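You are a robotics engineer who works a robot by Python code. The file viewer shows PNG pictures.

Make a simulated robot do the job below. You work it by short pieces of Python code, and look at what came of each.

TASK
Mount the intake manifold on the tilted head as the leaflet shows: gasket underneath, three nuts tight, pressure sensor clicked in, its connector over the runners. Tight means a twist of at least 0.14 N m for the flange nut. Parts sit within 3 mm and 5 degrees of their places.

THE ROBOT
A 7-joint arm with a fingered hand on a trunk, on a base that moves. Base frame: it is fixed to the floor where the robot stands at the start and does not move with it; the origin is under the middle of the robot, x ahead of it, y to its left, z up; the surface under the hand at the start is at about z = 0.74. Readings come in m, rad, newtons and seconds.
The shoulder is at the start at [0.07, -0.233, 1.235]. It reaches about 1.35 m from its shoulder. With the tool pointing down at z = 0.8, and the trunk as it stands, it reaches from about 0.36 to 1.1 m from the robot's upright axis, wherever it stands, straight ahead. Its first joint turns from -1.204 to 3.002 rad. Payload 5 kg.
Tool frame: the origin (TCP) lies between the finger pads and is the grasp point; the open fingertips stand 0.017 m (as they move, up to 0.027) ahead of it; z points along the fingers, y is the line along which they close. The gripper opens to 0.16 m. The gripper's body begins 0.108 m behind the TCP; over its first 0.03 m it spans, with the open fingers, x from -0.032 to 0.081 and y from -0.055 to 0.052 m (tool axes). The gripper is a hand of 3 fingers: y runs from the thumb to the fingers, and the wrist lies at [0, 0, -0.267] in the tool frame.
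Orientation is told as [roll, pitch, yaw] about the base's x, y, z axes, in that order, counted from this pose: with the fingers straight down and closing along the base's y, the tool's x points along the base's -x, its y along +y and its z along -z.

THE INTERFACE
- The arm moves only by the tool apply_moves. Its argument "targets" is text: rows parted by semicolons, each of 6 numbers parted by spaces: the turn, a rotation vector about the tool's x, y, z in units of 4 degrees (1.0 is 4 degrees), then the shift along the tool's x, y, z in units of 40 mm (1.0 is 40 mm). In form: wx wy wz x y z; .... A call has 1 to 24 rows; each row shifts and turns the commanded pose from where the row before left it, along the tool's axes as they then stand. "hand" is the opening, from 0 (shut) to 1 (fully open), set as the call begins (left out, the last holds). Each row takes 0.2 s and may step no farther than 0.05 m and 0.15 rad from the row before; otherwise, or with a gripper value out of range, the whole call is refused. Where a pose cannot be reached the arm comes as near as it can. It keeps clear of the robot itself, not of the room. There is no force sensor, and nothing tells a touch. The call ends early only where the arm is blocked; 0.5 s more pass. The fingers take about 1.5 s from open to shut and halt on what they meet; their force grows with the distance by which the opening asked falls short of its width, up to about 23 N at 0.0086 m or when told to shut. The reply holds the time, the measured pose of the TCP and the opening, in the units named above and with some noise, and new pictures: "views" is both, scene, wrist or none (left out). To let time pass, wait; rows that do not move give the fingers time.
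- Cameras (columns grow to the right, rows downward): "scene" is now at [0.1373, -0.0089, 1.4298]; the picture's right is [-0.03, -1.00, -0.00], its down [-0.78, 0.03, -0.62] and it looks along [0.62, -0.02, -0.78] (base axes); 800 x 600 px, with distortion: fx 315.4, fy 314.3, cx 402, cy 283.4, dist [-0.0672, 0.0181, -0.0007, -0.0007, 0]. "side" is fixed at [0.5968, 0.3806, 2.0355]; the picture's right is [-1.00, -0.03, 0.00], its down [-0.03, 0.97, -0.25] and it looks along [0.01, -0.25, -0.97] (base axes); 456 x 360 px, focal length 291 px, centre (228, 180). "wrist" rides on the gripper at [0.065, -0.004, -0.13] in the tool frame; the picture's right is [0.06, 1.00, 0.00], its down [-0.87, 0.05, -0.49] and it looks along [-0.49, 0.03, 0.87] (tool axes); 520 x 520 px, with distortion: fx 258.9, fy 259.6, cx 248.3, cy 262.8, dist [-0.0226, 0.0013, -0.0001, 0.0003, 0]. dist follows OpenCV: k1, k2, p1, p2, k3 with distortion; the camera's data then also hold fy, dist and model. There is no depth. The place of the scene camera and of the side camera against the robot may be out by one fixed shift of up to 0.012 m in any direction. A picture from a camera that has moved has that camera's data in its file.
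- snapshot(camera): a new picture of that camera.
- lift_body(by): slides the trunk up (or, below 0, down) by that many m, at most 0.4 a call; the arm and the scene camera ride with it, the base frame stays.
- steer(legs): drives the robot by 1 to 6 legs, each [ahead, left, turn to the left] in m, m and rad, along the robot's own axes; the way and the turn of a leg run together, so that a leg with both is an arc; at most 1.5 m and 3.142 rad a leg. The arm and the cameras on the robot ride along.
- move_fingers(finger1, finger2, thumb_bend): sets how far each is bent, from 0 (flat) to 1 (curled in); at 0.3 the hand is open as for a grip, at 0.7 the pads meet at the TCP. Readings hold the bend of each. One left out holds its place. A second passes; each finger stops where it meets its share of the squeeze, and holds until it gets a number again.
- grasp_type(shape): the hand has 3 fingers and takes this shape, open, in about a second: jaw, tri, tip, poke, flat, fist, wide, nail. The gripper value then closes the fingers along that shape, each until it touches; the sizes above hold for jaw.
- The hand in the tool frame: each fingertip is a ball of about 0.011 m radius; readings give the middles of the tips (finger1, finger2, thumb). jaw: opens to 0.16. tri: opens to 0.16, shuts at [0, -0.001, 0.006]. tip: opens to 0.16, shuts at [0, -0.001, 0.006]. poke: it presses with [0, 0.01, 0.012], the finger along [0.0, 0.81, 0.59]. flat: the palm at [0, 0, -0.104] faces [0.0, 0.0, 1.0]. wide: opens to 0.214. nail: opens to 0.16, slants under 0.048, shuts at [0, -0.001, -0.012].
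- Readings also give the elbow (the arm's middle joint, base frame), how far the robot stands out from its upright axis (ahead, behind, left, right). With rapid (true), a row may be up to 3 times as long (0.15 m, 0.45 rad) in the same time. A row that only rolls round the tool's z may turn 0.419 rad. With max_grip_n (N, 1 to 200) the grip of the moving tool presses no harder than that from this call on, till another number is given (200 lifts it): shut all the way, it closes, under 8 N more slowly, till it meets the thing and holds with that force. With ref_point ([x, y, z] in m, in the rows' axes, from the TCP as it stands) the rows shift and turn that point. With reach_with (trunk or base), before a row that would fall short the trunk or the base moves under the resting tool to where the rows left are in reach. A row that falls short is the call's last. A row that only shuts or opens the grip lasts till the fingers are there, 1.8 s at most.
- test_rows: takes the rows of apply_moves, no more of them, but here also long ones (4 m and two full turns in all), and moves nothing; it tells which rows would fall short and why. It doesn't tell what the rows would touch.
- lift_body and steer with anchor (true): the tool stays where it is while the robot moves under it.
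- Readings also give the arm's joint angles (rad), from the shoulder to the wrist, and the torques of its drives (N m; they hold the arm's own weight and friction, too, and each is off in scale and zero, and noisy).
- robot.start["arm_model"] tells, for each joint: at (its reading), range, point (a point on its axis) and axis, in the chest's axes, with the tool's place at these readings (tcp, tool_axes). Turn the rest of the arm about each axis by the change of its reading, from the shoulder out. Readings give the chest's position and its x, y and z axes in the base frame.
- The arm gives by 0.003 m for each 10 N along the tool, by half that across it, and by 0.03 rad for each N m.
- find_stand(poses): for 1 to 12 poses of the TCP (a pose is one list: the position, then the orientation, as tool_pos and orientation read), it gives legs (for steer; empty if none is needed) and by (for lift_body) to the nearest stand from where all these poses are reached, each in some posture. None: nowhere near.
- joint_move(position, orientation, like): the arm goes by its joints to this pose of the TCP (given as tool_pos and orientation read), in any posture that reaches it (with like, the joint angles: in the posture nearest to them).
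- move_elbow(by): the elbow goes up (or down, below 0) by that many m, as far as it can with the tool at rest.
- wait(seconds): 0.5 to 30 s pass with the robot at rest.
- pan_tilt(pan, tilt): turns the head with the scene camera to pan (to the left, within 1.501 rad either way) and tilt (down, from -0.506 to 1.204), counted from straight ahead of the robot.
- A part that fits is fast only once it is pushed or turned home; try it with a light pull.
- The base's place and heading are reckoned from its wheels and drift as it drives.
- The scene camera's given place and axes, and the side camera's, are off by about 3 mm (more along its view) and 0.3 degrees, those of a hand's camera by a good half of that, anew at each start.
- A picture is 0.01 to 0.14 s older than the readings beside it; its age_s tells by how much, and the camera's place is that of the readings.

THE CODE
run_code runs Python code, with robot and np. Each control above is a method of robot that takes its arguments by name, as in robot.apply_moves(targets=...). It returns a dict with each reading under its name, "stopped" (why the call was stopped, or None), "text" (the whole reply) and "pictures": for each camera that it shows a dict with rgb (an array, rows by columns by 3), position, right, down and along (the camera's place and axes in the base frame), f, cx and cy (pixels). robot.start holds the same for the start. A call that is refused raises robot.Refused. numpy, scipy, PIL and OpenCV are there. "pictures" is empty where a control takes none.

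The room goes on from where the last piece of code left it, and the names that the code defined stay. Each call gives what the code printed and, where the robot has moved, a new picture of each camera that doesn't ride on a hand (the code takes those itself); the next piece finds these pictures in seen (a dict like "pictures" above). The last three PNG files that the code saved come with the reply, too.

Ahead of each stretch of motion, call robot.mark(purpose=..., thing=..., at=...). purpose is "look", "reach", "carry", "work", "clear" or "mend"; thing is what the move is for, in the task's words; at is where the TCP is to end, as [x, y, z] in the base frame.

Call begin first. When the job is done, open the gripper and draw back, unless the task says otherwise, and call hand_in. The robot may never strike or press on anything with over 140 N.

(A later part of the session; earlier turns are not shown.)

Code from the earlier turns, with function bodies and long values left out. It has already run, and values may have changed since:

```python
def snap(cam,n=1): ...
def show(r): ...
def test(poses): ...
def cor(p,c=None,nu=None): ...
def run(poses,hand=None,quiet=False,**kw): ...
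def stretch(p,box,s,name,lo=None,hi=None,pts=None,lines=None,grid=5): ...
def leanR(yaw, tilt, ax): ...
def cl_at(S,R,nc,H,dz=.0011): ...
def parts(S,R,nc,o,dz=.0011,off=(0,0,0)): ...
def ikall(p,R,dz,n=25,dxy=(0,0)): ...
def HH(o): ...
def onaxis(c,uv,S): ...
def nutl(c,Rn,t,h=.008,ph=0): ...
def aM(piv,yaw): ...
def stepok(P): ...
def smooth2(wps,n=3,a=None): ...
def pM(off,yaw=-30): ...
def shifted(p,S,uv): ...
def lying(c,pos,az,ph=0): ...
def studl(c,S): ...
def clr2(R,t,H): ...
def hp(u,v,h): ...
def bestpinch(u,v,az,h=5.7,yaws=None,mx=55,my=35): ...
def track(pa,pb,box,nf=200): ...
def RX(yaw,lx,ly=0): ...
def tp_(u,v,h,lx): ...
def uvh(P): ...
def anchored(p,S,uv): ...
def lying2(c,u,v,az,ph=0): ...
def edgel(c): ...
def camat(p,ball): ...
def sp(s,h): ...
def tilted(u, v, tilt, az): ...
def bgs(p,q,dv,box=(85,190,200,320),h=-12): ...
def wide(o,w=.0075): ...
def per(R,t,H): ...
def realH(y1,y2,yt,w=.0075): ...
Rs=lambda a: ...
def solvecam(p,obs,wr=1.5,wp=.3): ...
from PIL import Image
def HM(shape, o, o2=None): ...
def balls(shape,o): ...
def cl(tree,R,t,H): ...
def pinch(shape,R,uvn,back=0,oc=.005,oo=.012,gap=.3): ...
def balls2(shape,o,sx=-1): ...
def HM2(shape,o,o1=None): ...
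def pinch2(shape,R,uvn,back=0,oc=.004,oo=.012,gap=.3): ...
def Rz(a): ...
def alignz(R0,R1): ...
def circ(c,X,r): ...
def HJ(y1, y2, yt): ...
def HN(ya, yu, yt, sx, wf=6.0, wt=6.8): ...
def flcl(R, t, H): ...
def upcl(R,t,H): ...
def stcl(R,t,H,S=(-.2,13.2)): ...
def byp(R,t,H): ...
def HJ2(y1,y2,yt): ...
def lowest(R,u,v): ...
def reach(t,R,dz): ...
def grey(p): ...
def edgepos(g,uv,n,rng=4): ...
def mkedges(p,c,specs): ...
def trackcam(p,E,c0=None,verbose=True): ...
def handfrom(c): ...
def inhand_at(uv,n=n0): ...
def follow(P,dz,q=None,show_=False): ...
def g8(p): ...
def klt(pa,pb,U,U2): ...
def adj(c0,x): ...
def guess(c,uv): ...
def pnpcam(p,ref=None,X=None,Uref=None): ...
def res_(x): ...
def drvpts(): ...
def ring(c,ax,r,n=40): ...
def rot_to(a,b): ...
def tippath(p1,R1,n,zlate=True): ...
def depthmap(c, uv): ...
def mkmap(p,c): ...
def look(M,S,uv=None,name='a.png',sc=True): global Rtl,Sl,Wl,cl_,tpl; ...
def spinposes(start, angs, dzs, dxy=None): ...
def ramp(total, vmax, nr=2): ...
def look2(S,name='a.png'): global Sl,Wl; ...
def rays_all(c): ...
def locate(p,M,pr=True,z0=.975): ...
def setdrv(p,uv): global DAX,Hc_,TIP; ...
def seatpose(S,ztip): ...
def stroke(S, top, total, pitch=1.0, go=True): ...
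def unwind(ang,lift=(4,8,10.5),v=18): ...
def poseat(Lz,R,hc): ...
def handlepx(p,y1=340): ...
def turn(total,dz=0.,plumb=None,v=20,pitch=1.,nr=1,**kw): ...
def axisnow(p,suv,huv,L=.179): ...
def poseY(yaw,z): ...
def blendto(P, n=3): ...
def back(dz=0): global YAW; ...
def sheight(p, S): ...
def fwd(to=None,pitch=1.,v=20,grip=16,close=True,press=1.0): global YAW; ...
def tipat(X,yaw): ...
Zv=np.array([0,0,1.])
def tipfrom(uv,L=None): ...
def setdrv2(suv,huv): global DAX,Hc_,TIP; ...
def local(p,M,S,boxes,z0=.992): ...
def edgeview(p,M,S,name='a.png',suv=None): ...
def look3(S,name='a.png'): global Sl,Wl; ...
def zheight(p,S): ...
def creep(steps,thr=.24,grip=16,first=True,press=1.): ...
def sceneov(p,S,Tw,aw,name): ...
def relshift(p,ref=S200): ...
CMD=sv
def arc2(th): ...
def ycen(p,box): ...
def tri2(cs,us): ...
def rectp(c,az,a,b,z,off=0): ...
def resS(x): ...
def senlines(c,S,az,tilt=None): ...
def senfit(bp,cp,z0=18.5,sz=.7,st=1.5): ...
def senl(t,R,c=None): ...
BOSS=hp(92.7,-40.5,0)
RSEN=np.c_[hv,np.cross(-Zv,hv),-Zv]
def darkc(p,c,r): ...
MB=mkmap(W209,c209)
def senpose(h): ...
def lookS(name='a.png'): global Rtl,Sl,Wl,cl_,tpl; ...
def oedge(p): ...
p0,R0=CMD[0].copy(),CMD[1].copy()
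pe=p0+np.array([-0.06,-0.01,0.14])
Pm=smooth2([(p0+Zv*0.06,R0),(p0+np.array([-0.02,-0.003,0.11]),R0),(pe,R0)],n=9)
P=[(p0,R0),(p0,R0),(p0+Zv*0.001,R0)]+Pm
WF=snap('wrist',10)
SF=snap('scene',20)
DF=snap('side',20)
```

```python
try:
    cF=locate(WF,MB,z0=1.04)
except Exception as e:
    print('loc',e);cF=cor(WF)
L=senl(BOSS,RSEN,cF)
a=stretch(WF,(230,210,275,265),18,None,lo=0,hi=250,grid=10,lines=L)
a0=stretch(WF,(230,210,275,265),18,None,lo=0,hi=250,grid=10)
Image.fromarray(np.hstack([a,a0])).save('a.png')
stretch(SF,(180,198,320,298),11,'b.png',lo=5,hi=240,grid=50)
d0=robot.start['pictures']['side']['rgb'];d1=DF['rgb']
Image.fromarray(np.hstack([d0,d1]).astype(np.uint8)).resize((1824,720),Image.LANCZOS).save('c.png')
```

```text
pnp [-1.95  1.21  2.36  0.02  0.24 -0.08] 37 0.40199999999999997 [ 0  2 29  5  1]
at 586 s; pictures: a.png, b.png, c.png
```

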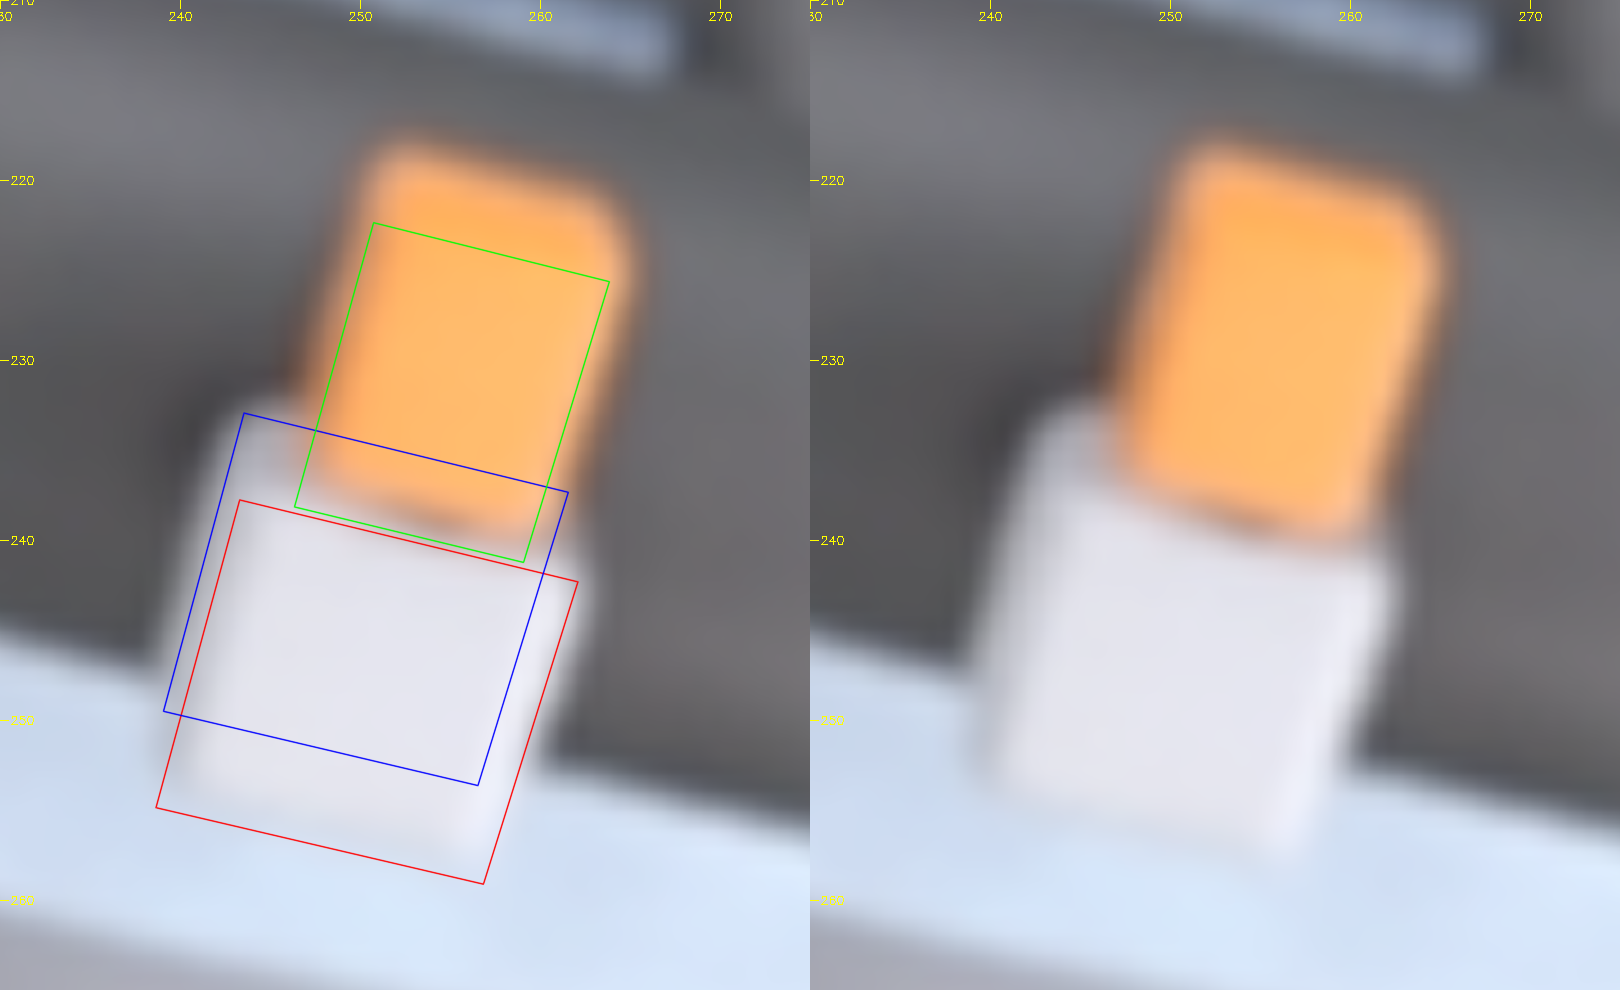

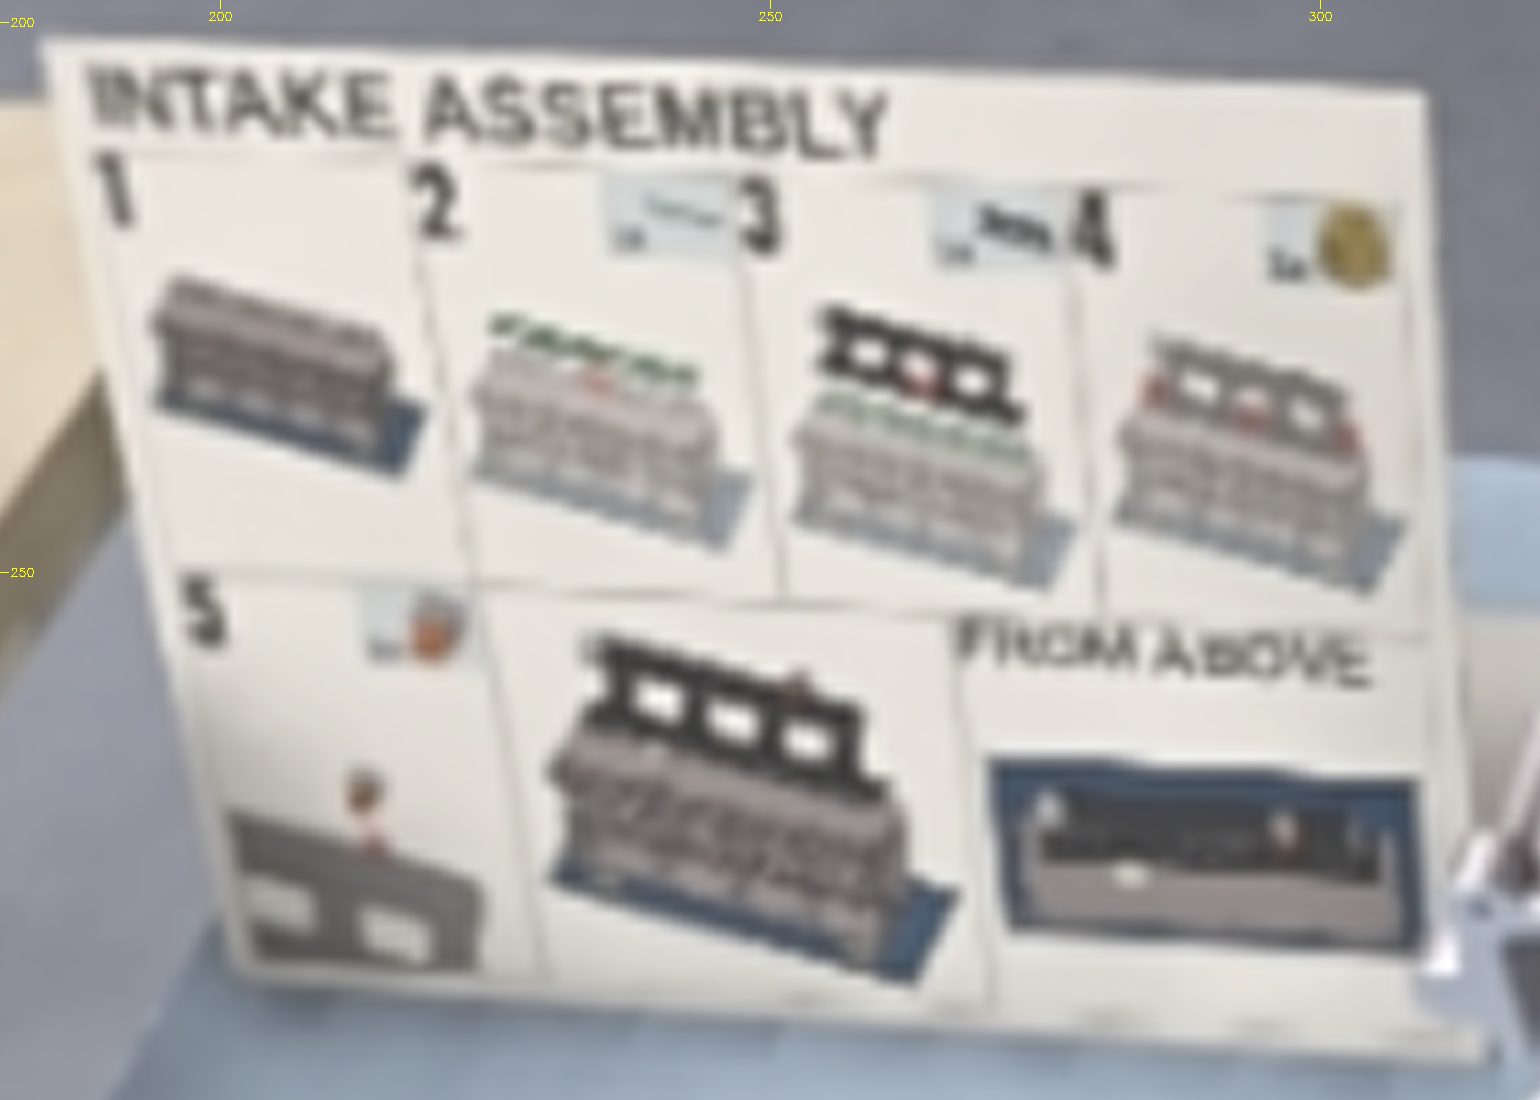

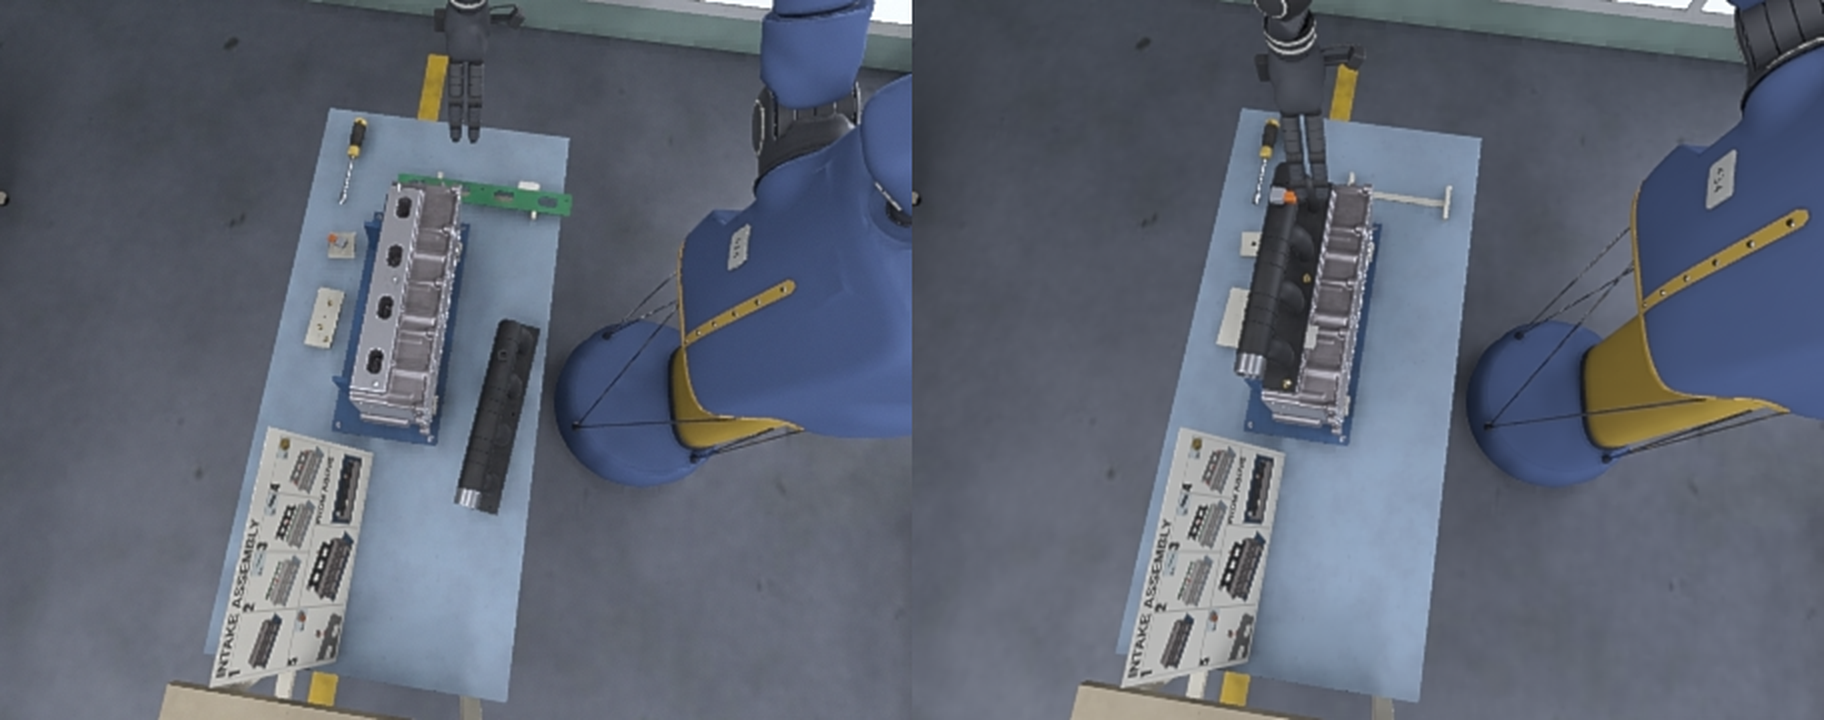

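Request:
hand_in()

```text
Handed in.
```

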